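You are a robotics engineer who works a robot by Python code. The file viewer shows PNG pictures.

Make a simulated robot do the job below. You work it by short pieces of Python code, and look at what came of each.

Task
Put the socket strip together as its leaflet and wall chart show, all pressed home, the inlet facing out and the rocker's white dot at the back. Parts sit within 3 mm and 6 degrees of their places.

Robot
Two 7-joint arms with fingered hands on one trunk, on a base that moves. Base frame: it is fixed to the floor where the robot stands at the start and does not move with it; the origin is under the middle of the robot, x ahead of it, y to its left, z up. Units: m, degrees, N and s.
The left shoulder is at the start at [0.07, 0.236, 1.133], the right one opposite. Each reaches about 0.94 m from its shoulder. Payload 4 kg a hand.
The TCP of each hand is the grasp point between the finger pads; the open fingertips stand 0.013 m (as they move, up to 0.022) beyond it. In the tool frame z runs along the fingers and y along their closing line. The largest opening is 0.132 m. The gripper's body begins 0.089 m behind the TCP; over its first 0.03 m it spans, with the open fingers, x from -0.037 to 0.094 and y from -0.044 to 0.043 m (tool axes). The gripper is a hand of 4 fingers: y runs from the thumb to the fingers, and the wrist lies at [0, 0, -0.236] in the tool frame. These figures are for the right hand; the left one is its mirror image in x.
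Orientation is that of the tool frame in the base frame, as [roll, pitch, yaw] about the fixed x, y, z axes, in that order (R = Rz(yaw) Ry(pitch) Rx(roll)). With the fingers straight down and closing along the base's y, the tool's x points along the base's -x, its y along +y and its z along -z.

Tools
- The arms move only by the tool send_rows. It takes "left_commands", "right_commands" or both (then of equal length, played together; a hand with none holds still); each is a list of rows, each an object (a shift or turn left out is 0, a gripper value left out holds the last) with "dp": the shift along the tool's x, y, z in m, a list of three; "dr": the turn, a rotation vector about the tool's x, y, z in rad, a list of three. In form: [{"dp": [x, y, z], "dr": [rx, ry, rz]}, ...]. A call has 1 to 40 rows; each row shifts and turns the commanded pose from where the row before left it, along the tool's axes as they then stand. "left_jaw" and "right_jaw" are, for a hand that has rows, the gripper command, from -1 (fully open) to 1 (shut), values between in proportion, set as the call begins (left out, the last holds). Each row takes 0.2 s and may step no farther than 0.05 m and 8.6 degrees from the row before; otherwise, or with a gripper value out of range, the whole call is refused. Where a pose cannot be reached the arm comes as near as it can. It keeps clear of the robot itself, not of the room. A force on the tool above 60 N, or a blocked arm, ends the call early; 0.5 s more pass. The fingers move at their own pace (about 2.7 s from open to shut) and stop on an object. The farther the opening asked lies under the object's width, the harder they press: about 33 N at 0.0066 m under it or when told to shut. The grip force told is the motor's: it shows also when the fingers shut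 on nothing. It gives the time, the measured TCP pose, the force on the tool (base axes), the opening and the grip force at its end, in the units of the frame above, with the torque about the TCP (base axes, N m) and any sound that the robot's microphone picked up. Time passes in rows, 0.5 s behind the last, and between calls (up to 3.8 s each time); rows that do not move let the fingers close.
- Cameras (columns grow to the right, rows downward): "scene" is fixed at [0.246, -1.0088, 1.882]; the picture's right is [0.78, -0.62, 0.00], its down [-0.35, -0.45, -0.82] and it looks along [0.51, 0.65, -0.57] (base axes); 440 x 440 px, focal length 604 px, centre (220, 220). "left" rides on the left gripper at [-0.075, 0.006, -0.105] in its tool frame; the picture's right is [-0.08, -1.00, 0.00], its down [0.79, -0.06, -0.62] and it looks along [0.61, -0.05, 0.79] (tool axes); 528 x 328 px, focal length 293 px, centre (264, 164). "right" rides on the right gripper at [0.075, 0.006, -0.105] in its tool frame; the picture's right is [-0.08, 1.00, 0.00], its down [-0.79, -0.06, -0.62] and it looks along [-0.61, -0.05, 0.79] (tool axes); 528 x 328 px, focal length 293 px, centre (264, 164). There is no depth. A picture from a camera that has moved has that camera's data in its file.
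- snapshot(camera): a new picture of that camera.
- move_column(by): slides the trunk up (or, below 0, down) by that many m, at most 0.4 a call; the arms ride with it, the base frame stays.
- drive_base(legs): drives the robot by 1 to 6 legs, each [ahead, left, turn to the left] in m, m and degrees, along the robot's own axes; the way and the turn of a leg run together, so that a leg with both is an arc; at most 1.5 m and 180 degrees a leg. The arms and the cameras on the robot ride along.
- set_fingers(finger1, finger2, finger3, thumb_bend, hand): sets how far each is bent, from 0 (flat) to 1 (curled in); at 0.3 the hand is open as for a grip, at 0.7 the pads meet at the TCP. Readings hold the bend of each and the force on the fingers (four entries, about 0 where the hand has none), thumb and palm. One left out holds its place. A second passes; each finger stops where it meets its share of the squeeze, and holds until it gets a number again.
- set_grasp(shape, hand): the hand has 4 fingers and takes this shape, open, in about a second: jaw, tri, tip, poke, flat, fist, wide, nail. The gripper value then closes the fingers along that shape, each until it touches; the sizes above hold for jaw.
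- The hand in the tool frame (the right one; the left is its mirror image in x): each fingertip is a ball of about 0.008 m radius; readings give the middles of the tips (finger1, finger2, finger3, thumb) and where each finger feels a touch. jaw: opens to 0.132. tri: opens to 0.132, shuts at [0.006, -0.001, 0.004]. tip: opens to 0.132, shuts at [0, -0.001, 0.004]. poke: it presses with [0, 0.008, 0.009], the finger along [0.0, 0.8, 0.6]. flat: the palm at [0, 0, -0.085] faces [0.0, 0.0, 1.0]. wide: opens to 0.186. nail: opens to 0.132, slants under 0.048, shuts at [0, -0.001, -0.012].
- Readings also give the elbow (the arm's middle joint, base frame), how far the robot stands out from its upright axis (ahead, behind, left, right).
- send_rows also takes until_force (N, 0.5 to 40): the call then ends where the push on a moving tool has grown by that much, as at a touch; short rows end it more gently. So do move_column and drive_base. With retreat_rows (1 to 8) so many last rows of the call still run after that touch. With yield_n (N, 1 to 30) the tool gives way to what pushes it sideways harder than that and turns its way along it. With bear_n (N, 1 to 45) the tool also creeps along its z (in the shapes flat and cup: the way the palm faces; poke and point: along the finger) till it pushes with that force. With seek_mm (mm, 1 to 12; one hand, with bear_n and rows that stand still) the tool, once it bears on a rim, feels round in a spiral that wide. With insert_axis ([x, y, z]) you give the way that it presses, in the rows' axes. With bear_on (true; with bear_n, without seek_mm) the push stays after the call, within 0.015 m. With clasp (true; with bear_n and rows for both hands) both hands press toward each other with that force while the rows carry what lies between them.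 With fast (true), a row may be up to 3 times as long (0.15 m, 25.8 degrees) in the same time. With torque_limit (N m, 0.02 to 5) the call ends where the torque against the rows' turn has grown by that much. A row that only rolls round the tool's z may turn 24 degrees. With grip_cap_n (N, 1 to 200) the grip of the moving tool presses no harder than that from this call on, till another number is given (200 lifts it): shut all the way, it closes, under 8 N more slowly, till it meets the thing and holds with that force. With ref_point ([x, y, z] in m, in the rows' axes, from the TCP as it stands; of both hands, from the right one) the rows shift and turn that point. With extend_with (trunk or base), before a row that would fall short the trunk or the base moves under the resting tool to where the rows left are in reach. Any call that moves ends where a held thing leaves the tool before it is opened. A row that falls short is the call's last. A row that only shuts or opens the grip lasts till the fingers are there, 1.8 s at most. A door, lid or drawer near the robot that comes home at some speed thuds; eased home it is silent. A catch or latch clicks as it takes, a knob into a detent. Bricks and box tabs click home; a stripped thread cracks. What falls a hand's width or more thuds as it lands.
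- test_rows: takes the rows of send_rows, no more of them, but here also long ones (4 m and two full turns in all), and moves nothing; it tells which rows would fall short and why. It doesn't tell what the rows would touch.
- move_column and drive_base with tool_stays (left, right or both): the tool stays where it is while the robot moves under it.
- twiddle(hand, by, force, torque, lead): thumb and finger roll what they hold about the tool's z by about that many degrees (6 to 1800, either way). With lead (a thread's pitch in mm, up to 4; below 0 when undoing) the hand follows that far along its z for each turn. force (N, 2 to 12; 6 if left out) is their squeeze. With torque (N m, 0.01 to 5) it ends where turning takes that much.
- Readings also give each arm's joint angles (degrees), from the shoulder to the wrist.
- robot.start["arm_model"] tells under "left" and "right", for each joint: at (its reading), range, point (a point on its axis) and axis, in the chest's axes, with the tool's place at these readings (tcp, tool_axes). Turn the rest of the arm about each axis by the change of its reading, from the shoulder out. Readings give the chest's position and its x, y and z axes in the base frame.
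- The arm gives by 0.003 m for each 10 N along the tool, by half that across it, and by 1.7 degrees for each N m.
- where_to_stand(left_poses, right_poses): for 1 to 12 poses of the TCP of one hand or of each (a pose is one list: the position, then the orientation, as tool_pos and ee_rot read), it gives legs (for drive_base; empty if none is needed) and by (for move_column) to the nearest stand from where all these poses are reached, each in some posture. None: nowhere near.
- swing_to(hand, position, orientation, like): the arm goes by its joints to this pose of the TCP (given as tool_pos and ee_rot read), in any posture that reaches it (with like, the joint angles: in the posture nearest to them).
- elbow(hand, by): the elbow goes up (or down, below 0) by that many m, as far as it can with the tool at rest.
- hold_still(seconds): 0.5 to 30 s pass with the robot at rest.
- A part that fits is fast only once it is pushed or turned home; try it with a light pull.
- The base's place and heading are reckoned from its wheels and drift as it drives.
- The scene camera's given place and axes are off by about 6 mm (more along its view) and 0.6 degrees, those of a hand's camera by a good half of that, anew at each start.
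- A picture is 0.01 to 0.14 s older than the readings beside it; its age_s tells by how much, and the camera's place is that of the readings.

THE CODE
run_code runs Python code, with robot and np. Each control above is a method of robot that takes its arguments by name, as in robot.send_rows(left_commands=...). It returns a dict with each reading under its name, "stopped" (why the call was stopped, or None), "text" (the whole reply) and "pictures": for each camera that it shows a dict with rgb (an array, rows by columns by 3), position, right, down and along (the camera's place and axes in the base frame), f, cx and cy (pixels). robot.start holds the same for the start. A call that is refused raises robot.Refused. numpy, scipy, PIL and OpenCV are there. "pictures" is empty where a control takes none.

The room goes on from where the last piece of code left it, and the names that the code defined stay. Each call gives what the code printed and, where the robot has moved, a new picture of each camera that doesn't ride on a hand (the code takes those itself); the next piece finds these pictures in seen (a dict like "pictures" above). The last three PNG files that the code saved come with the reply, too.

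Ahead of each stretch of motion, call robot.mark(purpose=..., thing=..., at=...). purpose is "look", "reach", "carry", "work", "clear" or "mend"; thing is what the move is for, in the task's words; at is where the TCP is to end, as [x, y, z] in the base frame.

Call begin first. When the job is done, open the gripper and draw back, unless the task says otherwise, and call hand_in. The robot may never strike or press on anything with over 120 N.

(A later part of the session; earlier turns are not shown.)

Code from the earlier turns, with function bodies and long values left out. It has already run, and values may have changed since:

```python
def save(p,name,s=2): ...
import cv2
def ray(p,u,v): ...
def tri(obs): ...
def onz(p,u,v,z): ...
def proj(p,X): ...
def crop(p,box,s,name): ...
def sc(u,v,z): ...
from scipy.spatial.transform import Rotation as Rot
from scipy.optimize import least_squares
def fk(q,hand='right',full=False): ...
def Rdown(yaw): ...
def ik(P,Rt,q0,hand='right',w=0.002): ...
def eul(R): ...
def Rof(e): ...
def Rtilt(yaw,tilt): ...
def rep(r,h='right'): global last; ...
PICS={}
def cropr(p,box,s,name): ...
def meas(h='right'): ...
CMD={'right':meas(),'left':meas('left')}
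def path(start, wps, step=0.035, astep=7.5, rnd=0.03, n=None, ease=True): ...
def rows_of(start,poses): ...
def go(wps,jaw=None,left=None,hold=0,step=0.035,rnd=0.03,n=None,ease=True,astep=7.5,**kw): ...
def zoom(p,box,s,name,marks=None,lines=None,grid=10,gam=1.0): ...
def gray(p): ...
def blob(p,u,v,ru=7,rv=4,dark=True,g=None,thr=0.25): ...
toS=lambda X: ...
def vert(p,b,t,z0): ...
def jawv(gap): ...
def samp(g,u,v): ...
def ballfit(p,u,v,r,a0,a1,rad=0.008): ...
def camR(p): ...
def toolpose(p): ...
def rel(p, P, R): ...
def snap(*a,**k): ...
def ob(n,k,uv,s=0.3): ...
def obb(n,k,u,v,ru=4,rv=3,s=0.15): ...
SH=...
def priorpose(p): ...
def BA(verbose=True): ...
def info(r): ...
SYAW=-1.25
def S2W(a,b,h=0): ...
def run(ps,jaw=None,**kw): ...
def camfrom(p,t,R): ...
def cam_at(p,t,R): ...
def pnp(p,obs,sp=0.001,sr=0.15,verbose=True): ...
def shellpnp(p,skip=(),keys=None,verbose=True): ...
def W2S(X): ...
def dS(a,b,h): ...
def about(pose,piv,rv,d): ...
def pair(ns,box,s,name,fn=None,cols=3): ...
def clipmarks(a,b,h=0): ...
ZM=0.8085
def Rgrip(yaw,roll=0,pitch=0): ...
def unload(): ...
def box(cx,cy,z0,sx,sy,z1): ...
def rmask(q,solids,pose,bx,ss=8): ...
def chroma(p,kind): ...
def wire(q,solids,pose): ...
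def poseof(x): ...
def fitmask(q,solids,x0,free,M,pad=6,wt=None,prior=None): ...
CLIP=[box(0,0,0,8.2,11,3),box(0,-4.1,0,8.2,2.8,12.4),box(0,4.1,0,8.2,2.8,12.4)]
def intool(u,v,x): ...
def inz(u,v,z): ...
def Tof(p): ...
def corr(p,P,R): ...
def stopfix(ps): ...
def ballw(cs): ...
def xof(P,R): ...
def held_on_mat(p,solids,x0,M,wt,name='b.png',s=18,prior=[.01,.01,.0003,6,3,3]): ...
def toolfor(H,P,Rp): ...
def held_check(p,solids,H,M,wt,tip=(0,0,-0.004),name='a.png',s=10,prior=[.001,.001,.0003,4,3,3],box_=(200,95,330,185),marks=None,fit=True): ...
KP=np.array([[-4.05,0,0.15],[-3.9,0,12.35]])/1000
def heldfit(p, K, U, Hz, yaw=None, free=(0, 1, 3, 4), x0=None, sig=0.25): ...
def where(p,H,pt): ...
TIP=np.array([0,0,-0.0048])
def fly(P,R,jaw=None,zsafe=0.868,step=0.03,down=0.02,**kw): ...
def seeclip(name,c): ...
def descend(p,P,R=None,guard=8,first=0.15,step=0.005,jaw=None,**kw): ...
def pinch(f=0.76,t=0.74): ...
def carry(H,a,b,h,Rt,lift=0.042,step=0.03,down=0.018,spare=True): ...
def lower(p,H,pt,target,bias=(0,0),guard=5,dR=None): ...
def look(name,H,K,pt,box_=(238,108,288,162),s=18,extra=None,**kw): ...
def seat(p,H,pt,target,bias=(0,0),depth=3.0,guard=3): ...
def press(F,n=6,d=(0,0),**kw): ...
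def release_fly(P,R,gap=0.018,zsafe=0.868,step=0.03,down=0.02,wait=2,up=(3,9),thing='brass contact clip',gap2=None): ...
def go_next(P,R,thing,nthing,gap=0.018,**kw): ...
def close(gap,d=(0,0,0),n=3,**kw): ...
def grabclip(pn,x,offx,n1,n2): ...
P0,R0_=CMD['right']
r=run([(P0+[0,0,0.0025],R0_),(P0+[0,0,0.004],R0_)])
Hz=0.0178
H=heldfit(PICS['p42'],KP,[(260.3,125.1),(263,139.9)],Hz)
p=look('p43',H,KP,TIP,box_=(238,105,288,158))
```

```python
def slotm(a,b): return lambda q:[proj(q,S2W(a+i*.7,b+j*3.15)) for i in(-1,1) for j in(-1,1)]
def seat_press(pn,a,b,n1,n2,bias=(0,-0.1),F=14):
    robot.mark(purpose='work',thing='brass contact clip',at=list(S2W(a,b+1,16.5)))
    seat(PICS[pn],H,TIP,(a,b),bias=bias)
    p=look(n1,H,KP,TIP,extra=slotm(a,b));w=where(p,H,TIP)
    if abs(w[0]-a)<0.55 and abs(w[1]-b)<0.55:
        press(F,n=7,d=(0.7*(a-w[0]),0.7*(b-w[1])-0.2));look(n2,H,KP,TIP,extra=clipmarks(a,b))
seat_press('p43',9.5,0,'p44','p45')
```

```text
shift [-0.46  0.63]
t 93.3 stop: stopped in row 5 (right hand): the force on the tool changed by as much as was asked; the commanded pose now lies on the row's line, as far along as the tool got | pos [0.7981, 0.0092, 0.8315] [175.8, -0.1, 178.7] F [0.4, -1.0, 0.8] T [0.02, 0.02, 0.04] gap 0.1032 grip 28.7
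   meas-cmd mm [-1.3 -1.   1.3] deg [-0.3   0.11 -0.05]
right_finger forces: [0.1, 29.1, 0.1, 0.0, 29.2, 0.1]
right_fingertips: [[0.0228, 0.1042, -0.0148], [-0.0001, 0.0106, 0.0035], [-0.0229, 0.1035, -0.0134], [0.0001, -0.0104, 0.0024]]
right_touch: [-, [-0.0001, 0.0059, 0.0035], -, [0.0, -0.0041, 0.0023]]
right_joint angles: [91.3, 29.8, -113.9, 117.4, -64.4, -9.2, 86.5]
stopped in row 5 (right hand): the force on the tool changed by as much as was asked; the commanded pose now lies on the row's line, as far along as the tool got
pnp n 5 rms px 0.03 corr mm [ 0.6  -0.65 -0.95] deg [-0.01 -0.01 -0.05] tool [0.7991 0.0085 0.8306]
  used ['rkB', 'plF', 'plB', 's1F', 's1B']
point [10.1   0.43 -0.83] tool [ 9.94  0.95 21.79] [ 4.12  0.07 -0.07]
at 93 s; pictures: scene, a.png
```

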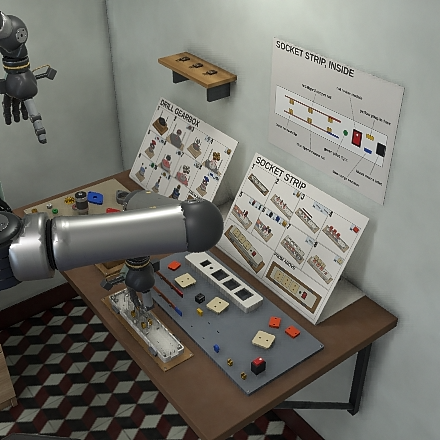

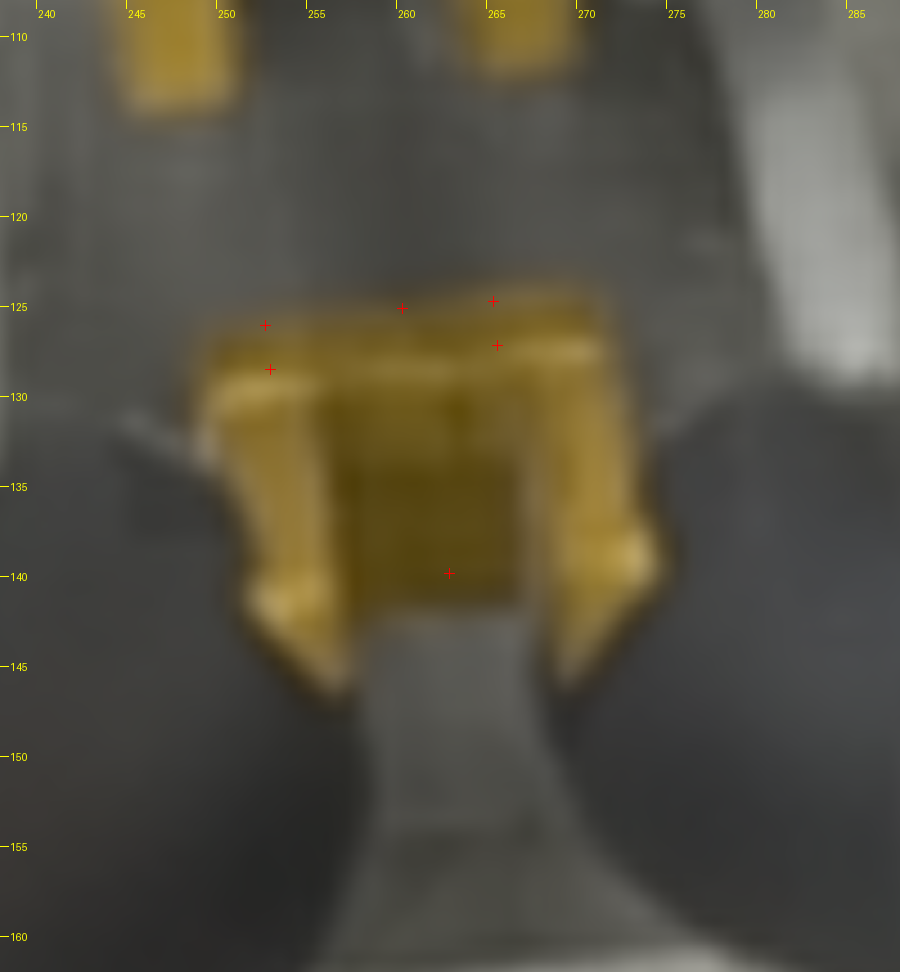

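```python
r=press(14,n=7,d=(-0.3,-0.7))
p=look('p45',H,KP,TIP,extra=clipmarks(9.5,0))
```

```text
t 95.0 stop: None | pos [0.7981, 0.0084, 0.8241] [175.9, 0.0, 178.9] F [0.7, -1.9, 13.7] T [-0.12, 0.03, 0.02] gap 0.102 grip 36.2
   meas-cmd mm [-1.  -1.1 -7.4] deg [-0.4   0.01  0.15]
right_mean force: [0.39, -1.71, 10.1]
right_finger forces: [0.1, 31.4, 0.1, 0.1, 40.2, 0.1]
right_fingertips: [[0.023, 0.1028, -0.0137], [-0.0001, 0.0106, 0.0035], [-0.0229, 0.1035, -0.0134], [-0.0001, -0.0097, 0.0013]]
right_touch: [-, [0.0, 0.007, 0.0033], -, [0.0005, -0.0055, 0.0043]]
right_joint angles: [90.6, 29.6, -114.1, 116.5, -64.1, -9.8, 85.8]
heard: snap
pnp n 5 rms px 0.11 corr mm [0.87 0.06 0.42] deg [-0.07  0.01 -0.14] tool [0.7995 0.0084 0.8251]
  used ['rkB', 'plF', 'plB', 's1F', 's1B']
point [10.63  0.29 -6.31] tool [10.42  0.85 16.31] [ 4.03 -0.05 -0.  ]
at 95 s; pictures: scene, a.png
```

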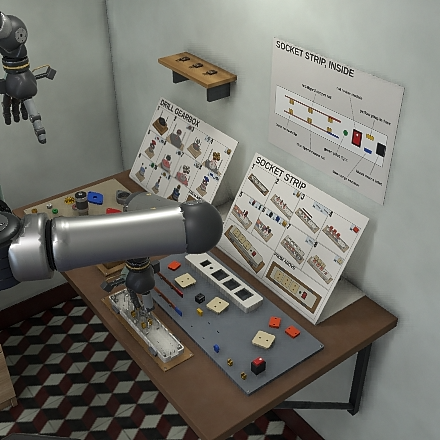

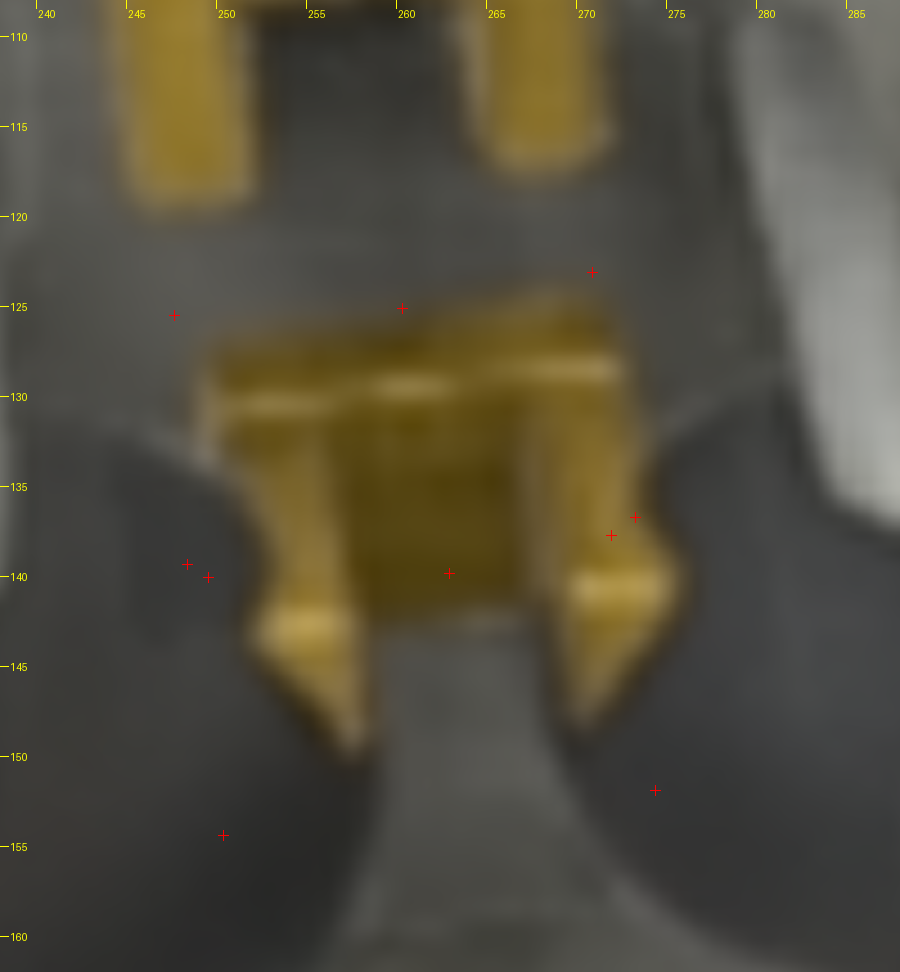

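```python
p=PICS['p30'];x5,e,bx=fitmask(p['q'],CLIP,[0.871,-0.266,ZM,0,0,-1.3],[0,1],chroma(p,'gold'),pad=5);print(x5,e)
OFF=np.array([0.0025,0.0018,0.001])
go_next([x5[0]-0.0021,x5[1]+0.0013,0.843],Rgrip(-1.3,2),'brass contact clip','brass contact clip',step=0.035)
x=seeclip('p46',x5[:2])
```

```text
[ 0.8708 -0.2685  0.8085  0.      0.     -1.3   ] 0.12861785292625427
t 99.4 stop: None | pos [0.8691, -0.2674, 0.8449] [178.3, 0.0, 178.5] F [-0.1, 0.1, -0.4] T [-0.03, 0.03, 0.01] gap 0.0186 grip 0.1
   meas-cmd mm [-2.1 -2.   0.9] deg [-0.3   0.01 -0.2 ]
right_finger forces: [0.0, 0.1, 0.1, 0.0, 0.1, 0.0]
right_fingertips: [[0.0229, 0.1027, -0.0124], [-0.0011, 0.018, 0.0051], [-0.0233, 0.1011, -0.0108], [0.0002, -0.018, 0.0028]]
right_joint angles: [99.7, 61.4, -121.2, 103.0, -65.6, 0.8, 42.1]
clip [ 0.8705 -0.2679  0.8085  0.      0.     -1.3687] 0.091 tool-clip mm [-0.7942  0.7825 36.9146]
at 99 s; pictures: scene, p46.png, a.png
```

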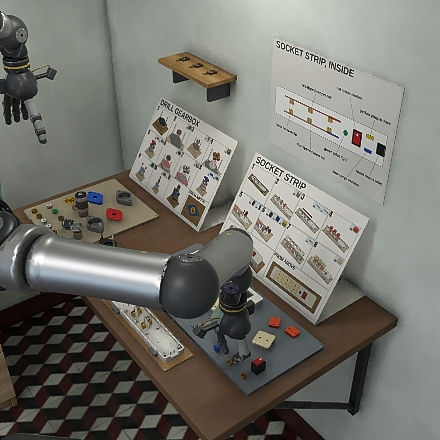

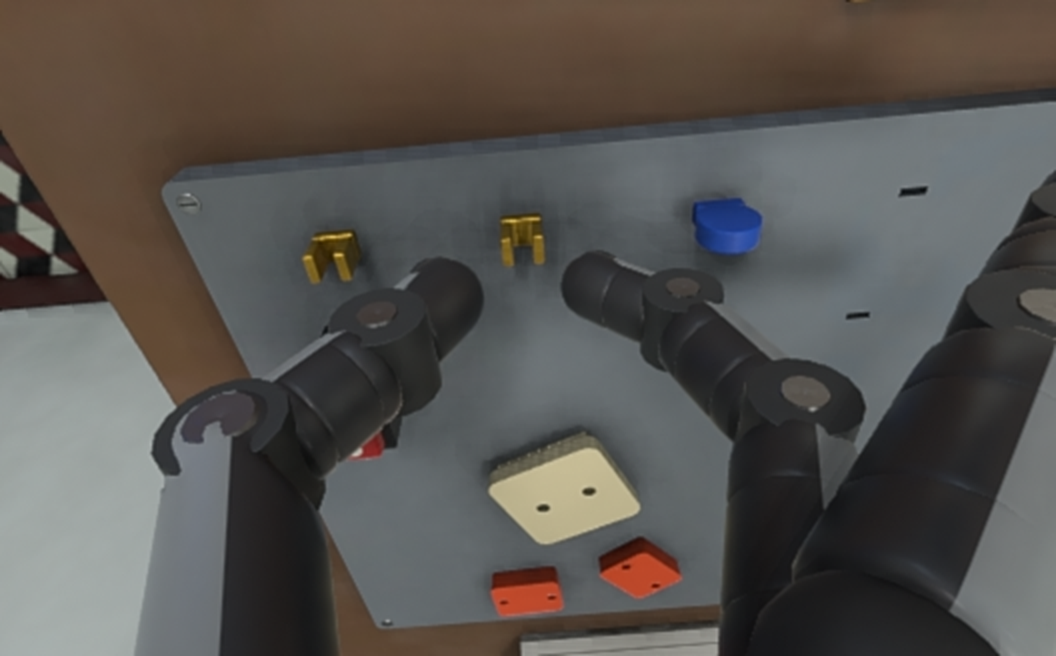

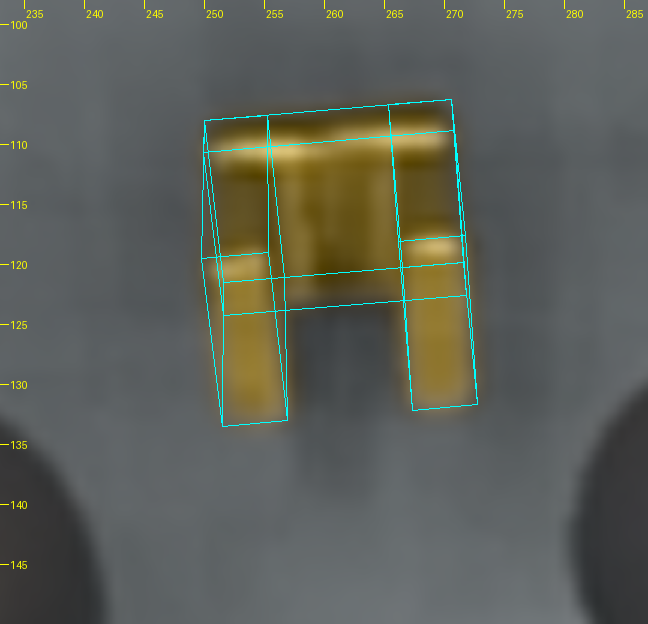

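```python
def grabclip(pn,x,offx,n1,n2):
    descend(PICS[pn],[x[0]+offx/1000-0.0002,x[1]+0.0018,0.8247])
    p=snap(n1,show=False);p['T']=priorpose(p);q=p['q']=cam_at(p,*p['T'])
    x,e,bx=fitmask(q,CLIP,x,[0,1],chroma(p,'gold'),pad=2);d=(p['T'][0]-x[:3])*1000;print('tool-clip mm',d)
    Fz=last['right_contact_force'][2];dz=-1.3 if Fz<1 else (-0.4 if Fz<3.5 else 0.3)
    if abs(d[0]-offx)<1.5 and abs(d[1]-1.3)<2:
        close(0.0045,(0.7*(offx-d[0]) if abs(offx-d[0])>.5 else 0,0.7*(1.2-d[1]) if abs(1.2-d[1])>.6 else 0,dz))
        p=snap(n2,show=False);p['T']=priorpose(p);p['q']=cam_at(p,*p['T']);pair([n1,n2],(235,112,285,165),16,'a.png');print('height over mat',p['T'][0][2]-ZM)
grabclip('p46',x,-2.1,'p47','p48')
```

```text
t 101.0 stop: None | pos [0.8684, -0.2654, 0.825] [178.2, -0.1, 178.5] F [-0.2, -0.9, 1.7] T [-0.06, 0.0, 0.02] gap 0.0188 grip 0.0
   meas-cmd mm [-1.3 -1.   1.7] deg [-0.2  0.1 -0.2]
right_finger forces: [0.1, 0.1, 0.0, 0.1, 2.5, 0.0]
right_fingertips: [[0.0229, 0.1027, -0.0124], [-0.0011, 0.018, 0.0051], [-0.0233, 0.1011, -0.0108], [0.0002, -0.018, 0.0028]]
right_touch: [-, -, -, [-0.0011, -0.0195, 0.0137]]
right_joint angles: [96.9, 60.5, -121.5, 101.5, -63.2, -0.4, 41.6]
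tool-clip mm [-2.2618  2.1194 16.7761]
t 102.7 stop: None | pos [0.869, -0.2659, 0.8239] [178.2, -0.2, 178.6] F [0.2, 0.5, 0.6] T [0.02, -0.04, 0.01] gap 0.0112 grip 32.8
   meas-cmd mm [-0.7 -0.9  1. ] deg [-0.2  0.2 -0.1]
right_mean force: [-0.1, 0.01, 0.28]
right_finger forces: [0.0, 28.6, 0.1, 0.0, 28.8, 0.1]
right_fingertips: [[0.0232, 0.0873, 0.0004], [0.0001, 0.0109, 0.0026], [-0.0242, 0.0832, 0.0017], [-0.0003, -0.0113, 0.0019]]
right_touch: [-, [0.0008, 0.0054, 0.0026], -, [0.0002, -0.0053, 0.0023]]
right_joint angles: [96.8, 60.6, -121.5, 101.5, -63.0, -0.4, 41.5]
[0.17, 0.7, 0.21, 0.67]
height over mat 0.015301380787371643
at 103 s; pictures: scene, a.png
```

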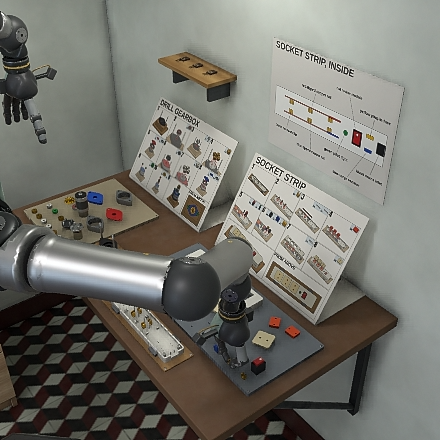

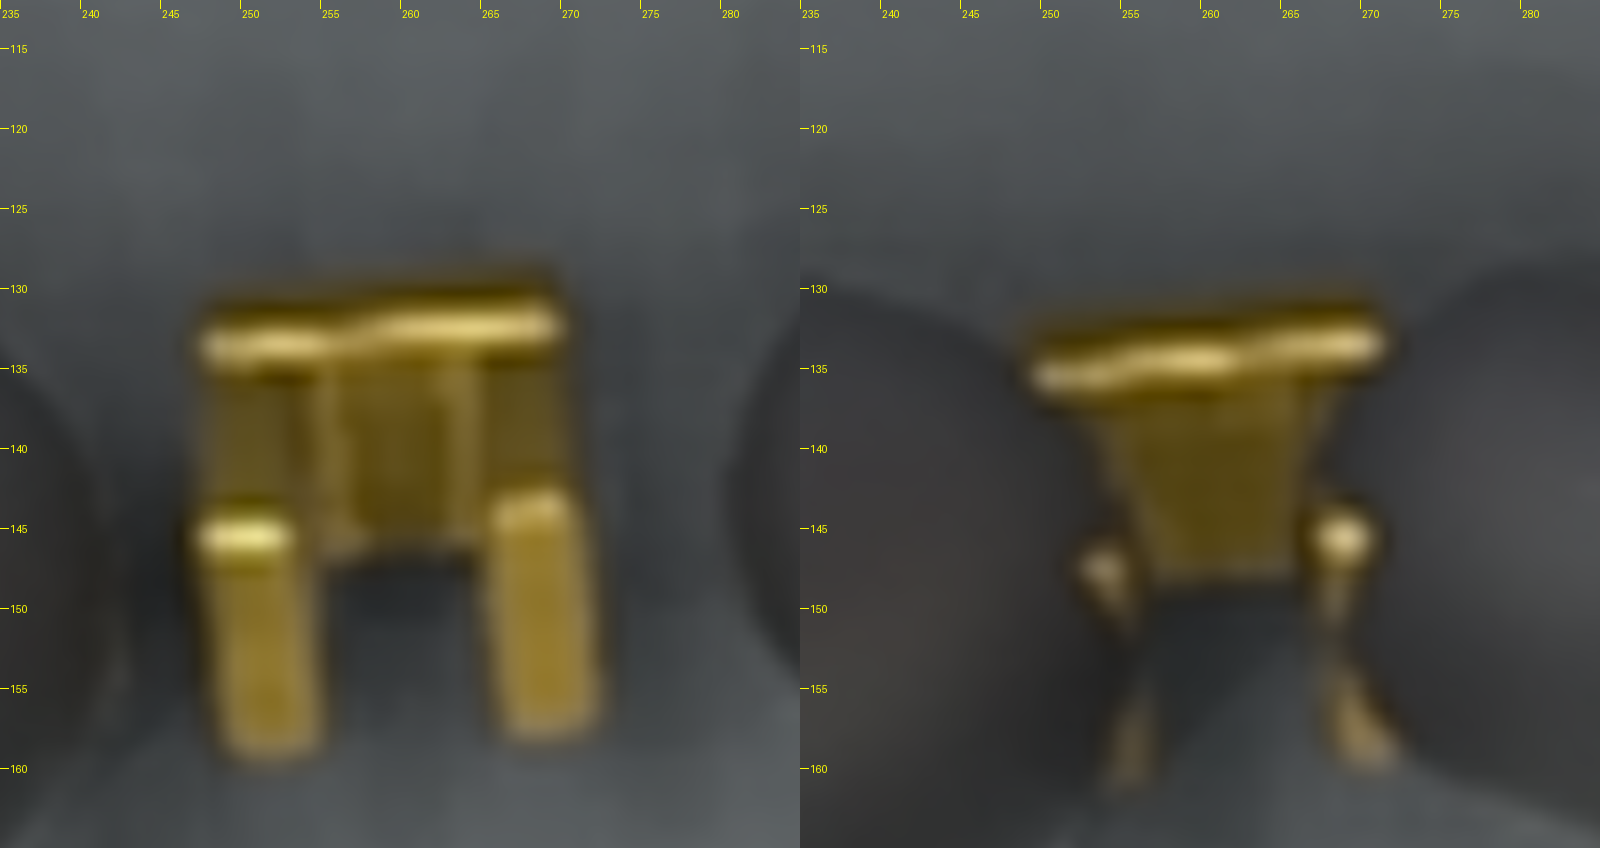

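```python
def edgepts(p,q,A,B,sign,n=40,rng=3.0,mind=6.0,g=None,mask=None):
    # A,B world ends; sign: +1 if brighter on the left-normal side; returns points and normals in the picture
    g=gray(p) if g is None else g;out=[]
    for s in np.linspace(0,1,n):
        X=A+(B-A)*s
        if (X-q['position'])@q['along']<0.03: continue
        uv=proj(q,X);tv=proj(q,X+(B-A)*1e-3)-uv;tv/=np.linalg.norm(tv);nv=np.array([-tv[1],tv[0]])
        if not(6<uv[0]<522 and 6<uv[1]<322): continue
        if mask is not None and mask[int(uv[1]),int(uv[0])]: continue
        t=np.arange(-rng-1,rng+1.01,0.1);prof=np.mean([samp(g,uv[0]+t*nv[0]+k*tv[0],uv[1]+t*nv[1]+k*tv[1]) for k in(-2,-1,0,1,2)],0)
        d=sign*np.gradient(cv2.GaussianBlur(prof[None].astype(np.float32),(0,0),5)[0])*10;d[:10]=d[-10:]=-1e9;k=int(np.argmax(d))
        if d[k]<mind or k<=11 or k>=len(t)-12: continue
        out.append((s,uv+t[k]*nv,nv,d[k]))
    return out
def fingermask(p):
    a=p.get('f32',p['rgb']).astype(np.float32);g=a.mean(2);m=((g<62)&(np.abs(a[...,0]-a[...,2])<16)).astype(np.uint8)
    m=cv2.morphologyEx(m,cv2.MORPH_OPEN,np.ones((11,11),np.uint8));return cv2.dilate(m,np.ones((13,13),np.uint8))>0
# name: (start, end, sign) in shell mm; a line along +b has its normal toward +a (down in the picture)
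LN={'backOut':([29,-165,7.5],[29,85,7.5],-1),'backIn':([26,-150,7.5],[26,70,7.5],1),'frontIn':([-26,-150,7.5],[-26,70,7.5],-1),'frontBot':([-29,-105,-5],[-29,25,-5],1),'matTop':([60,-250,-0.3],[60,150,-0.3],1),
    'endOutL':([-22,95,7.5],[22,95,7.5],1),'endInL':([-15,92,7.5],[15,92,7.5],-1)}
good=['p3','p3b','p9','p10','p16','p17','p22','p23','p29','p34','p42','p35','p37']
for n in good:
    if 'T' not in PICS[n] or n=='p3b': shellpnp(PICS[n],verbose=False)
p=PICS['p3b'];q=p['q'];print([W2S(onz(q,u,v,ZM)).round(1) for u,v in [(150,150.5),(300,143.7),(380,140.3)]])
p=PICS['p42'];q=p['q']
zoom(p,(0,0,528,328),3,'a.png',lines=[proj(q,np.array([S2W(*a),S2W(*b)])) for a,b,s in LN.values()],grid=20)
```

```text
[array([  63.9, -149.8,   -0.3]), array([ 64. , -19.8,  -0.3]), array([64.3, 47.5, -0.3])]
at 103 s; pictures: a.png
```

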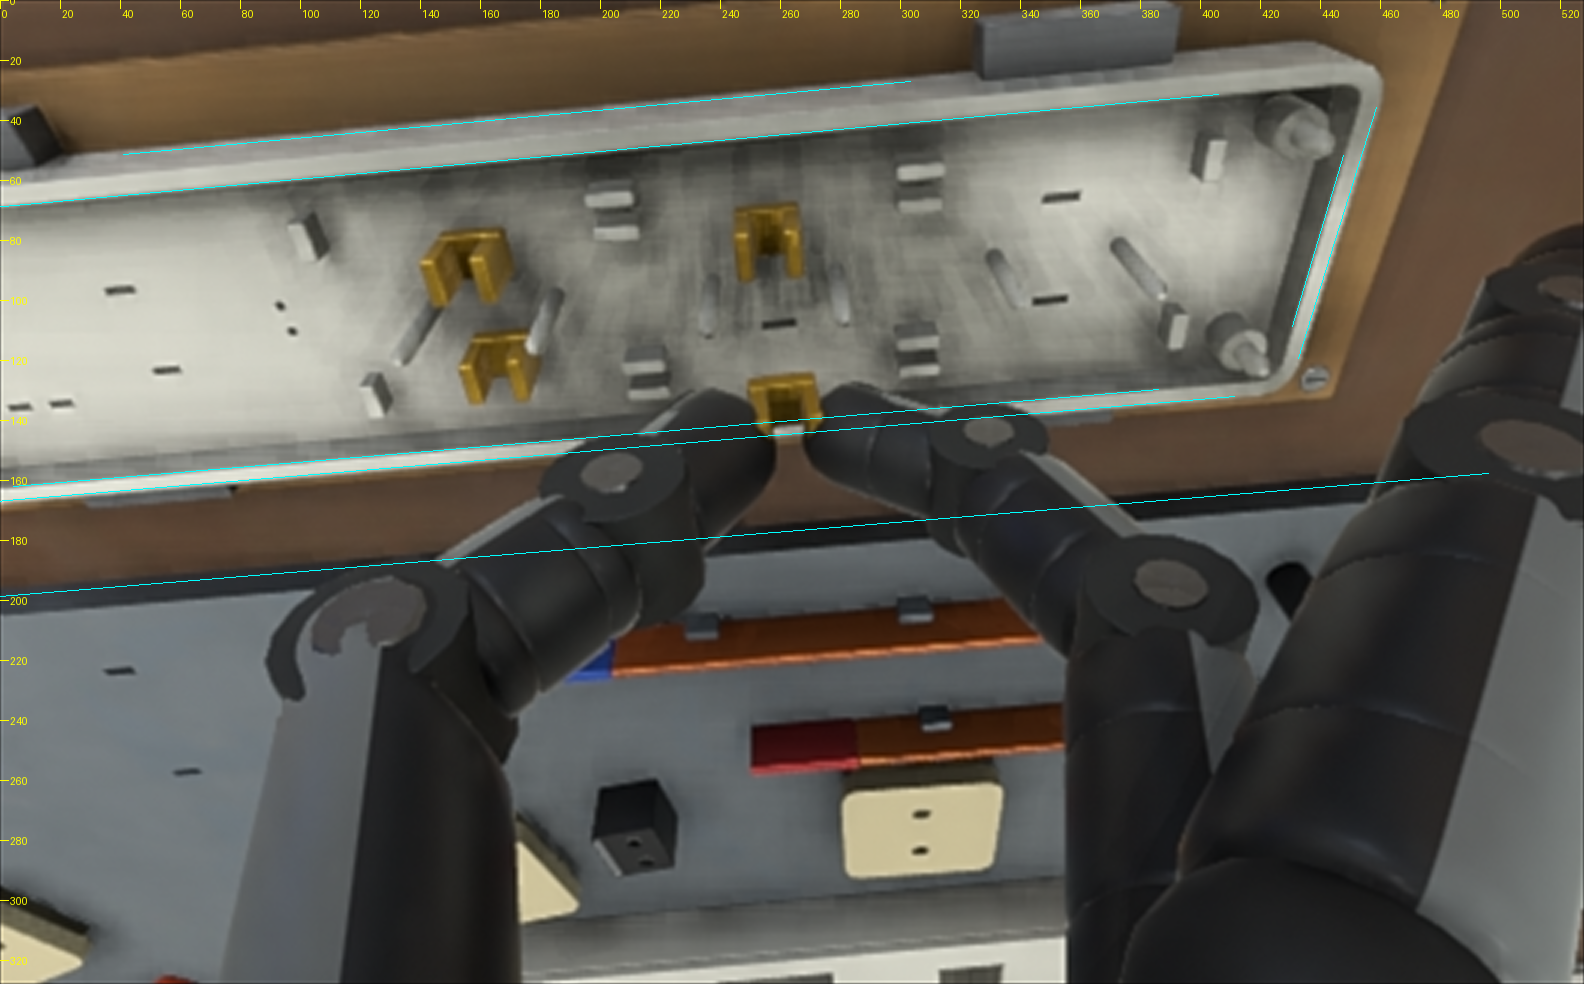

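```python
LN['matTop']=([64,-250,-0.3],[64,150,-0.3],1);LN['endOutL']=([-22,94.3,7.5],[22,94.3,7.5],1);LN['endInL']=([-15,91.2,7.5],[15,91.2,7.5],-1)
def lineres(q,A,B,pts):
    o=q['position'];nrm=np.cross(A-o,B-o);nc=camR(q).T@nrm
    return ((pts[:,0]-264)*nc[0]+(pts[:,1]-164)*nc[1]+q['f']*nc[2])/np.hypot(nc[0],nc[1])
def slotobs(p,q,tol=1.0,skip=(),SHd=None):
    g=gray(p);obs=[];used=[]
    for k,v in (SHd or SH).items():
        if k in skip: continue
        X=S2W(*v);u,vv=proj(q,X);sc_=p['f']/((X-q['position'])@q['along'])/1000
        da,db=(2.3,3.0) if k[:2]=='va' else (2.1,3.0) if k[:2]=='pl' else (2.3,3.9) if k[:2]=='fu' else (2.3,5.5)
        ea=np.abs(proj(q,X+dS(da,0,0))-[u,vv]);eb=np.abs(proj(q,X+dS(0,db,0))-[u,vv]);ru,rv=np.maximum(np.maximum(ea,eb),3)
        if not(ru+3<u<528-ru-3 and rv+3<vv<328-rv-3): continue
        try: b=blob(p,u,vv,ru,rv)
        except Exception: continue
        if not np.isfinite(b).all(): continue
        w=g[int(round(b[1]-rv)):int(round(b[1]+rv)),int(round(b[0]-ru)):int(round(b[0]+ru))]
        if w.size==0: continue
        e=np.r_[w[0],w[-1],w[:,0],w[:,-1]]
        if e.min()<0.72*np.median(e) or w.min()>0.75*np.median(e) or np.median(e)<100 or np.linalg.norm(b-[u,vv])>tol: continue
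        obs.append((X,b));used.append(k)
    return obs,used
D={}
for n in good:
    p=PICS[n];fm=fingermask(p);D[n]=(slotobs(p,p['q'])[0],{k:np.array([e[1] for e in edgepts(p,p['q'],S2W(*a),S2W(*b),s,mask=fm,rng=2.5)]) for k,(a,b,s) in LN.items()})
keys=list(LN)
def linesof(x):
    L={}
    for i,k in enumerate(keys):
        a,b,s=LN[k];a=np.array(a,float);b=np.array(b,float);ax=1 if 'end' in k else 0
        a[ax]+=x[3*i]-x[3*i+2];b[ax]+=x[3*i]+x[3*i+2];a[2]+=x[3*i+1];b[2]+=x[3*i+1];L[k]=(a,b,s)
    return L
def f(x):
    L=linesof(x);r=[x[:3*len(keys)]/np.tile([1,1,.3],len(keys))]
    for j,n in enumerate(good):
        p=PICS[n];z=x[3*len(keys)+6*j:][:6];t0,R0=priorpose(p);q=cam_at(p,t0+z[:3]/1000,Rot.from_rotvec(np.radians(z[3:])).as_matrix()@R0)
        r+=[z[:3]/1.0,z[3:]/.15];ob_,E=D[n];r.append(((proj(q,np.array([o[0] for o in ob_]))-np.array([o[1] for o in ob_]))/.12).ravel())
        for k in keys:
            if len(E[k])>2: r.append(lineres(q,S2W(*L[k][0]),S2W(*L[k][1]),E[k])/.4)
    return np.concatenate(r)
s=least_squares(f,np.zeros(3*len(keys)+6*len(good)),loss='cauchy');L=linesof(s.x)
for k in keys:
    res=np.concatenate([lineres(PICS[n]['q'],S2W(*L[k][0]),S2W(*L[k][1]),D[n][1][k]) for n in good if len(D[n][1][k])>2]);print(k,L[k][0].round(2),L[k][1].round(2),len(res),np.median(np.abs(res)).round(2))
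LN=L
def shellpnp(p,skip=(),verbose=True,lines=None,T0=None,sp=0.001,sr=0.15,SHd=None):
    t0,R0=priorpose(p) if T0 is None else T0;q=cam_at(p,t0,R0);fm=fingermask(p);x=np.zeros(6);Ls=LN if lines is None else lines
    for it in range(3):
        obs,used=slotobs(p,q,tol=(4,1.5,0.8)[it],skip=skip,SHd=SHd)
        E={k:np.array([e[1] for e in edgepts(p,q,S2W(*a),S2W(*b),s_,mask=fm,rng=(3.5,2,1.5)[it],n=int(np.clip(np.linalg.norm(np.array(a)-b)/5,8,50)))]) for k,(a,b,s_) in Ls.items() if k not in skip}
        def f(x):
            q=cam_at(p,t0+x[:3]/1000,Rot.from_rotvec(np.radians(x[3:])).as_matrix()@R0);r=[x[:3]/(sp*1000),x[3:]/sr]
            if obs: r.append(((proj(q,np.array([o[0] for o in obs]))-np.array([o[1] for o in obs]))/.15).ravel())
            r+=[lineres(q,S2W(*Ls[k][0]),S2W(*Ls[k][1]),E[k])/.4 for k in E if len(E[k])>2]
            return np.concatenate(r)
        s=least_squares(f,x,loss='soft_l1' if it==0 else 'cauchy');x=s.x;t,R=t0+x[:3]/1000,Rot.from_rotvec(np.radians(x[3:])).as_matrix()@R0;q=cam_at(p,t,R)
    if verbose: print('loc: slots',used,'edges',{k:len(v) for k,v in E.items() if len(v)>2},'med res',np.median(np.abs(s.fun[6:])).round(2),'corr',x.round(2))
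    p['T']=(t,R);p['q']=q;return q
for n in ['p36','p43','p44','p45']:
    old=W2S(PICS[n]['T'][0]);shellpnp(PICS[n]);print(old.round(2),W2S(PICS[n]['T'][0]).round(2))
```

```text
backOut [  29.09 -165.      8.22] [28.99 85.    8.22] 290 0.1
backIn [  26.07 -150.      7.79] [25.98 70.    7.79] 301 0.07
frontIn [ -25.97 -150.      7.65] [-26.02  70.     7.65] 487 0.14
frontBot [ -29.16 -105.     -6.99] [-29.09  25.    -6.99] 520 0.08
matTop [  67.21 -250.     -1.82] [ 66.49 150.    -1.82] 163 0.1
endOutL [-22.    97.07   5.04] [22.   97.05  5.04] 203 0.08
endInL [-15.    94.41   4.2 ] [15.   94.32  4.2 ] 231 0.1
loc: slots ['rkF', 'rkB', 'fuB', 'plF', 'plB', 's1F'] edges {'backOut': 19, 'backIn': 19, 'frontIn': 37, 'frontBot': 26, 'matTop': 7, 'endOutL': 8, 'endInL': 8} med res 0.23 corr [ 0.35 -0.35 -1.74  0.11 -0.1  -0.04]
[-11.45   0.05  20.83] [-11.34  -0.13  20.55]
loc: slots ['rkB', 'plF', 'plB', 's1F', 's1B'] edges {'backOut': 23, 'backIn': 21, 'frontIn': 34, 'frontBot': 26, 'matTop': 9, 'endOutL': 8, 'endInL': 8} med res 0.25 corr [ 0.95 -0.77 -0.84 -0.   -0.15 -0.02]
[ 9.8  -0.25 23.73] [ 9.75 -0.24 23.67]
loc: slots ['rkB', 'plF', 'plB', 's1F', 's1B'] edges {'backOut': 22, 'backIn': 20, 'frontIn': 34, 'frontBot': 26, 'matTop': 12, 'endOutL': 8, 'endInL': 8} med res 0.25 corr [ 0.56 -0.66 -1.   -0.04 -0.13 -0.05]
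[ 9.94  0.95 21.79] [ 9.9   0.95 21.74]
loc: slots ['rkB', 'plF', 'plB', 's1F', 's1B'] edges {'backOut': 21, 'backIn': 19, 'frontIn': 32, 'frontBot': 25, 'endOutL': 8, 'endInL': 8} med res 0.25 corr [ 0.82 -0.    0.32 -0.11 -0.32 -0.15]
[10.42  0.85 16.31] [10.37  0.79 16.22]
at 103 s; pictures: none, as the robot has not moved
```

```python
Hz=0.0157
H=heldfit(PICS['p48'],KP,[(260,131.2),(261.4,146.5)],Hz);print(H[0])
OFF=np.array([0.0015,0.0012,-0.0005])
robot.mark(purpose='carry',thing='brass contact clip',at=list(S2W(-11.8,51,16)))
carry(H,-9.5,50,25,Rgrip(SYAW,1.5),lift=0.05,step=0.04)
p=look('p49',H,KP,TIP,box_=(238,102,288,162))
```

```text
held: shell [  88.04 -273.43   -0.7 ] ang [-1.5  1.9  0. ] res [ 0.  0. -0. -0.] tool [  85.61 -271.97   15.  ]
[-0.0025 -0.0019  0.0156]
t 106.8 stop: None | pos [0.7802, 0.0614, 0.8502] [178.2, -0.2, 178.6] F [0.0, 0.0, -0.5] T [-0.01, -0.01, 0.0] gap 0.0112 grip 33.6
   meas-cmd mm [0.4 0.6 1.2] deg [ 0.3   0.19 -0.15]
right_finger forces: [0.0, 28.6, 0.0, 0.0, 28.8, 0.1]
right_fingertips: [[0.0234, 0.084, 0.0022], [0.0001, 0.0109, 0.0026], [-0.0234, 0.0787, 0.0027], [-0.0003, -0.0113, 0.0019]]
right_touch: [-, [0.0001, 0.0064, 0.0027], -, [-0.0007, -0.0052, 0.0016]]
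right_joint angles: [92.7, 19.4, -110.8, 117.1, -69.2, -7.0, 97.9]
t 107.7 stop: None | pos [0.7802, 0.0615, 0.8503] [178.2, 0.0, 178.5] F [0.1, 0.1, 0.7] T [0.0, 0.0, -0.03] gap 0.1023 grip 28.5
right_mean force: [0.09, 0.02, -0.25]
right_finger forces: [0.1, 28.7, 0.0, 0.0, 28.7, 0.1]
right_fingertips: [[0.0231, 0.1036, -0.0122], [0.0001, 0.0109, 0.0026], [-0.0233, 0.1033, -0.0131], [-0.0003, -0.0113, 0.0019]]
right_touch: [-, [-0.0003, 0.0058, 0.0033], -, [-0.0002, -0.005, 0.0024]]
right_joint angles: [92.7, 19.4, -110.8, 117.1, -69.2, -6.9, 97.8]
loc: slots ['plF', 'plB'] edges {'backOut': 21, 'backIn': 20, 'frontIn': 29, 'frontBot': 21, 'matTop': 14, 'endOutL': 6, 'endInL': 6} med res 0.26 corr [ 0.42  0.25  0.65  0.03  0.25 -0.04]
point [-7.62 52.18 21.31] tool [-9.83 53.78 41.81] [ 1.77  0.28 -0.2 ]
at 108 s; pictures: scene, a.png
```

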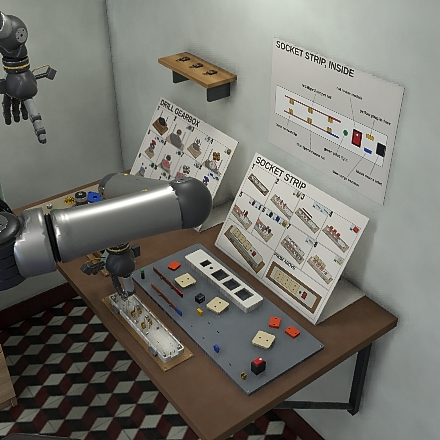

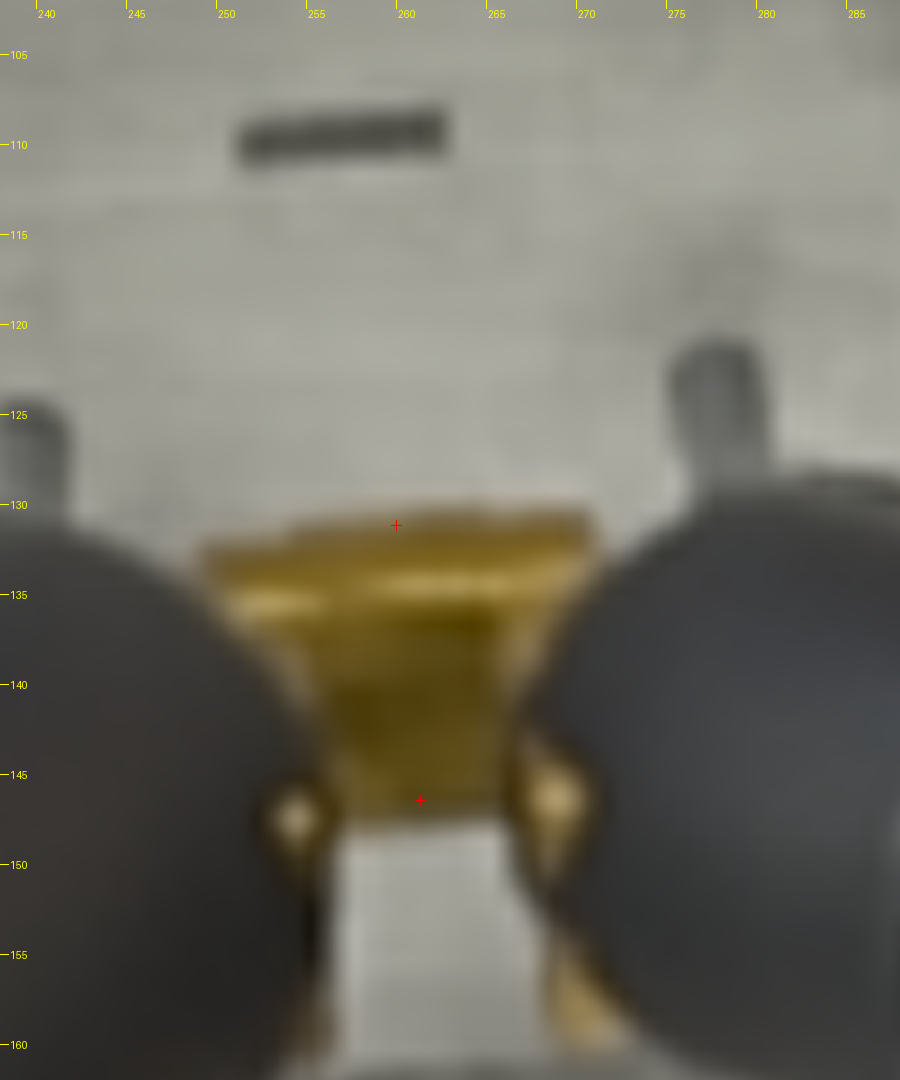

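```python
p=PICS['p49'];q=p['q'];print(proj(q,S2W(-9.5,50)),blob(p,257,109.4,9,4))
for k in ['plF','plB']: u=proj(q,S2W(*SH[k]));print(k,u,blob(p,*u,4,3))
zoom(p,(0,0,528,328),3,'a.png',lines=[proj(q,np.array([S2W(*a),S2W(*b)])) for a,b,s in LN.values() if True],marks=[proj(q,S2W(*v)) for v in SH.values()],grid=20)
```

```text
[255.2752 109.9125] [257.2456 109.5921]
plF [ 19.3949 141.7549] [ 19.5074 141.6767]
plB [ 24.3899 148.8338] [ 24.5544 148.91  ]
at 108 s; pictures: a.png
```

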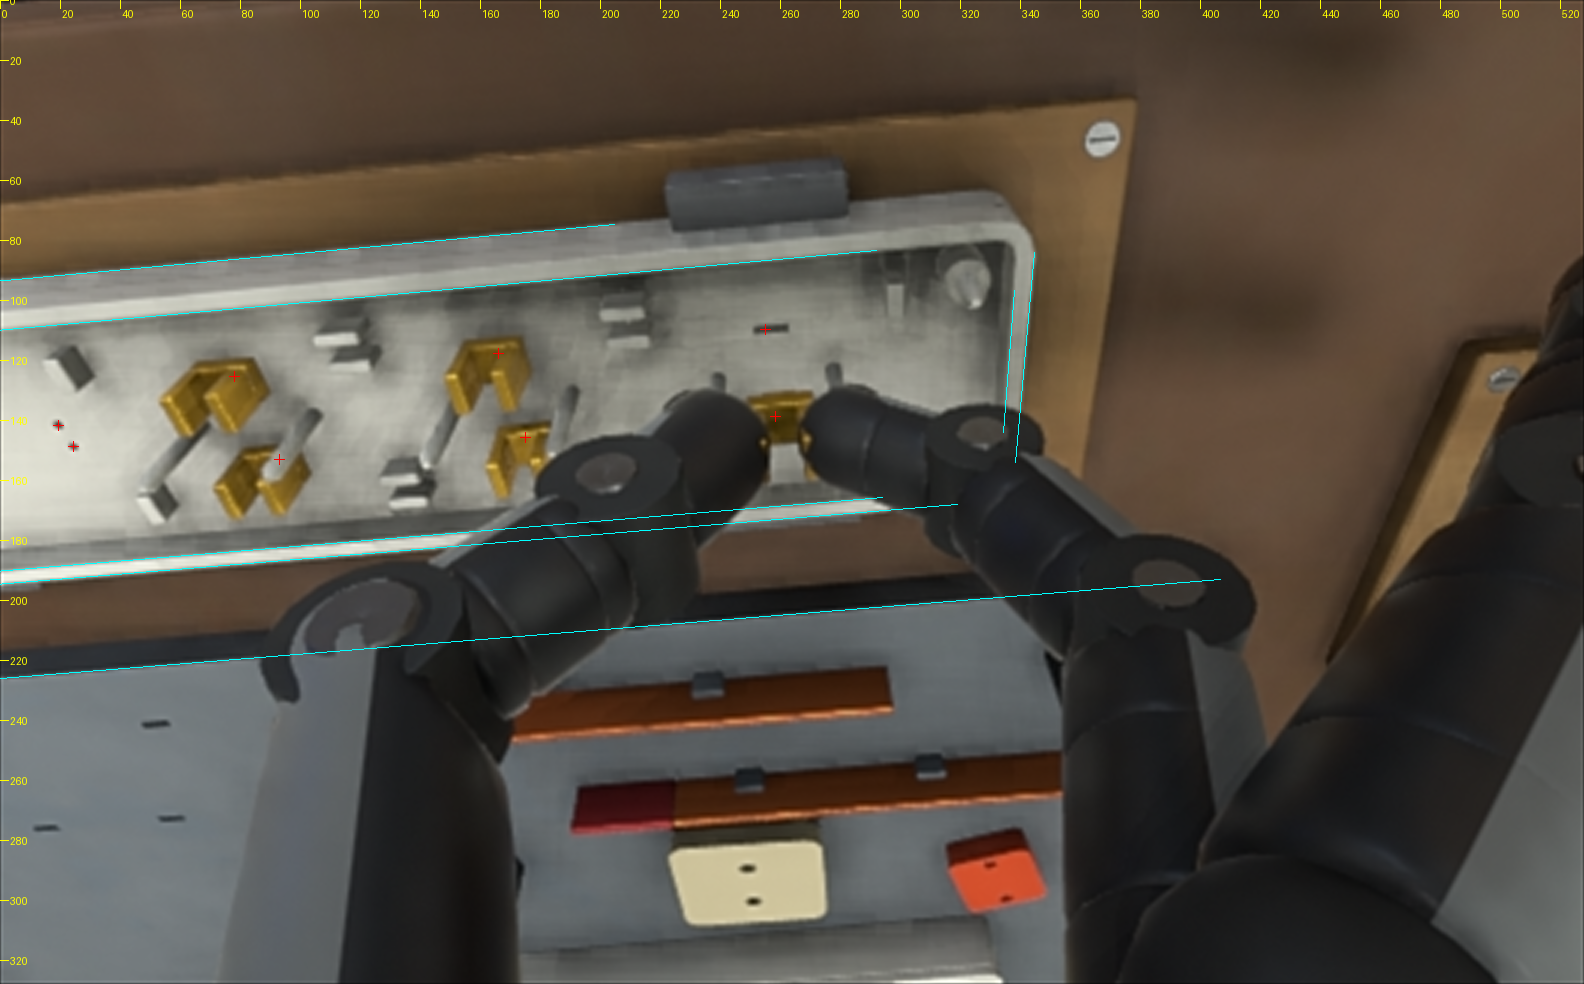

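```python
good=['p3','p3b','p9','p10','p16','p17','p22','p23','p29','p34','p42','p35','p37','p43','p49']
D={}
for n in good:
    p=PICS[n];fm=fingermask(p);o,u=slotobs(p,p['q'],tol=2.5);D[n]=(u,np.array([a[1] for a in o]),{k:np.array([e[1] for e in edgepts(p,p['q'],S2W(*a),S2W(*b),s,mask=fm,rng=2.5)]) for k,(a,b,s) in LN.items()})
LN0=dict(LN);sk=list(SH)
def calib(usek):
    nl=3*len(keys);ns=2*len(sk)
    def lin(x):
        L={}
        for i,k in enumerate(keys):
            a,b,s=LN0[k];a=np.array(a,float);b=np.array(b,float);ax=1 if 'end' in k else 0
            a[ax]+=x[3*i]-x[3*i+2];b[ax]+=x[3*i]+x[3*i+2];a[2]+=x[3*i+1];b[2]+=x[3*i+1];L[k]=(a,b,s)
        return L
    def f(x):
        L=lin(x);ds=x[nl:nl+ns].reshape(-1,2);k1,fs=x[nl+ns:nl+ns+2]*.01
        r=[x[:nl]/np.tile([3,3,.3],len(keys)),(ds/np.array([[.03,.03] if k[0]=='s' else [.2,.5] for k in sk])).ravel(),[k1/(.1 if usek else 1e-5),fs/(.02 if usek else 1e-5)]]
        und=lambda U:[264,164]+(U-[264,164])*(1+fs)*(1+k1*(((U-[264,164])/292.6)**2).sum(1))[:,None]
        for j,n in enumerate(good):
            p=PICS[n];z=x[nl+ns+2+6*j:][:6];t0,R0=priorpose(p);q=cam_at(p,t0+z[:3]/1000,Rot.from_rotvec(np.radians(z[3:])).as_matrix()@R0)
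            r+=[z[:3]/0.7,z[3:]/.12];u,U,E=D[n];X=np.array([S2W(*(np.array(SH[k])+ds[sk.index(k)])) for k in u]);r.append(((proj(q,X)-und(U))/.12).ravel())
            for k in keys:
                if len(E[k])>2: r.append(lineres(q,S2W(*L[k][0]),S2W(*L[k][1]),und(E[k]))/.4)
        return np.concatenate(r)
    s=least_squares(f,np.zeros(nl+ns+2+6*len(good)),loss='soft_l1');L=lin(s.x)
    print('cost',s.cost,'k1,fs %',s.x[nl+ns:nl+ns+2]);print({k:v.round(2).tolist() for k,v in zip(sk,s.x[nl:nl+ns].reshape(-1,2))})
    for k in keys: print(k,L[k][0].round(2),L[k][1].round(2))
    print('mean pose corr',s.x[nl+ns+2:].reshape(-1,6).mean(0));return L,s
La,sa=calib(False);Lb,sb=calib(True)
```

```text
cost 303.3140148800866 k1,fs % [-0. -0.]
{'varA': [0.05, 0.17], 'varB': [0.05, 0.21], 'rkF': [-0.01, 0.16], 'rkB': [0.04, 0.21], 'fuA': [-0.0, 0.11], 'fuB': [0.0, 0.13], 'plF': [-0.0, 0.1], 'plB': [0.03, 0.09], 's3F': [0.0, -0.01], 's3B': [0.0, -0.02], 's2F': [0.01, 0.04], 's2B': [0.0, -0.03], 's1F': [-0.01, 0.03], 's1B': [-0.01, -0.0]}
backOut [  29.05 -165.      8.25] [28.95 85.    8.25]
backIn [  26.01 -150.      7.86] [25.91 70.    7.86]
frontIn [ -25.91 -150.      7.61] [-25.99  70.     7.61]
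frontBot [ -29.08 -105.     -7.11] [-29.03  25.    -7.11]
matTop [  67.14 -250.     -1.77] [ 66.45 150.    -1.77]
endOutL [-22.    95.3    7.51] [22.   95.34  7.51]
endInL [-15.    92.43   7.07] [15.   92.39  7.07]
mean pose corr [ 0.2285 -0.34   -0.4071  0.026  -0.008  -0.0293]
cost 293.376503729402 k1,fs % [-0.2706 -0.3351]
{'varA': [0.11, 0.29], 'varB': [0.11, 0.32], 'rkF': [0.02, 0.22], 'rkB': [0.06, 0.28], 'fuA': [0.03, 0.26], 'fuB': [0.03, 0.27], 'plF': [0.01, 0.12], 'plB': [0.04, 0.12], 's3F': [0.0, -0.0], 's3B': [0.0, -0.01], 's2F': [0.0, 0.06], 's2B': [0.0, -0.02], 's1F': [-0.0, 0.01], 's1B': [-0.01, -0.01]}
backOut [  29.03 -165.      8.28] [28.92 85.    8.28]
backIn [  25.99 -150.      7.9 ] [25.87 70.    7.9 ]
frontIn [ -25.88 -150.      7.59] [-26.    70.     7.59]
frontBot [ -29.05 -105.     -7.13] [-29.04  25.    -7.13]
matTop [  67.14 -250.     -1.85] [ 66.48 150.    -1.85]
endOutL [-22.    95.27   7.39] [22.   95.28  7.39]
endInL [-15.    92.4    6.98] [15.   92.33  6.98]
mean pose corr [-0.1086 -0.316   0.037   0.0261  0.0021 -0.0255]
at 108 s; pictures: none, as the robot has not moved
```

```python
LN=La;ds=sa.x[3*len(keys):3*len(keys)+2*len(sk)].reshape(-1,2)
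SH={k:tuple(np.array(SH[k])+ds[i]) for i,k in enumerate(sk)}
p=PICS['p49'];shellpnp(p)
H=heldfit(p,KP,[(259.9,131.4),(261.4,146.9)],Hz)
lower(p,H,TIP,(-9.5,50,1.3),bias=(0,-0.2))
p=look('p50',H,KP,TIP,extra=slotm(-9.5,50))
```

```text
loc: slots ['plF', 'plB', 's1F'] edges {'backOut': 21, 'backIn': 19, 'frontIn': 29, 'frontBot': 21, 'matTop': 15, 'endOutL': 5, 'endInL': 6} med res 0.24 corr [ 0.56 -0.68 -0.12  0.09 -0.08  0.02]
held: shell [-7.11 51.35 25.34] ang [-1.7  2.3  0. ] res [ 0.  0. -0. -0.] tool [-9.68 52.85 41.04]
shift [ -2.2   -1.41 -19.25]
t 109.3 stop: None | pos [0.7763, 0.0605, 0.8296] [178.2, -0.1, 178.6] F [0.4, 0.5, 1.3] T [-0.01, -0.01, 0.03] gap 0.1024 grip 29.1
   meas-cmd mm [-1.2  1.1 -0.1] deg [ 0.3   0.09 -0.15]
right_finger forces: [0.1, 29.1, 0.0, 0.0, 29.2, 0.0]
right_fingertips: [[0.0231, 0.1036, -0.0122], [0.0001, 0.0109, 0.0026], [-0.0233, 0.1033, -0.0131], [-0.0003, -0.0113, 0.0019]]
right_touch: [-, [-0.0001, 0.0061, 0.0034], -, [0.0005, -0.0057, 0.0019]]
right_joint angles: [90.5, 19.3, -112.2, 116.2, -68.0, -9.5, 96.7]
loc: slots ['plB'] edges {'backOut': 19, 'backIn': 18, 'frontIn': 27, 'frontBot': 20, 'matTop': 7, 'endOutL': 4, 'endInL': 4} med res 0.24 corr [ 0.47 -1.37 -0.    0.05 -0.17 -0.02]
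point [-10.51  48.92   0.9 ] tool [-12.92  50.57  21.39] [ 1.8  -0.13 -0.15]
at 109 s; pictures: scene, a.png
```

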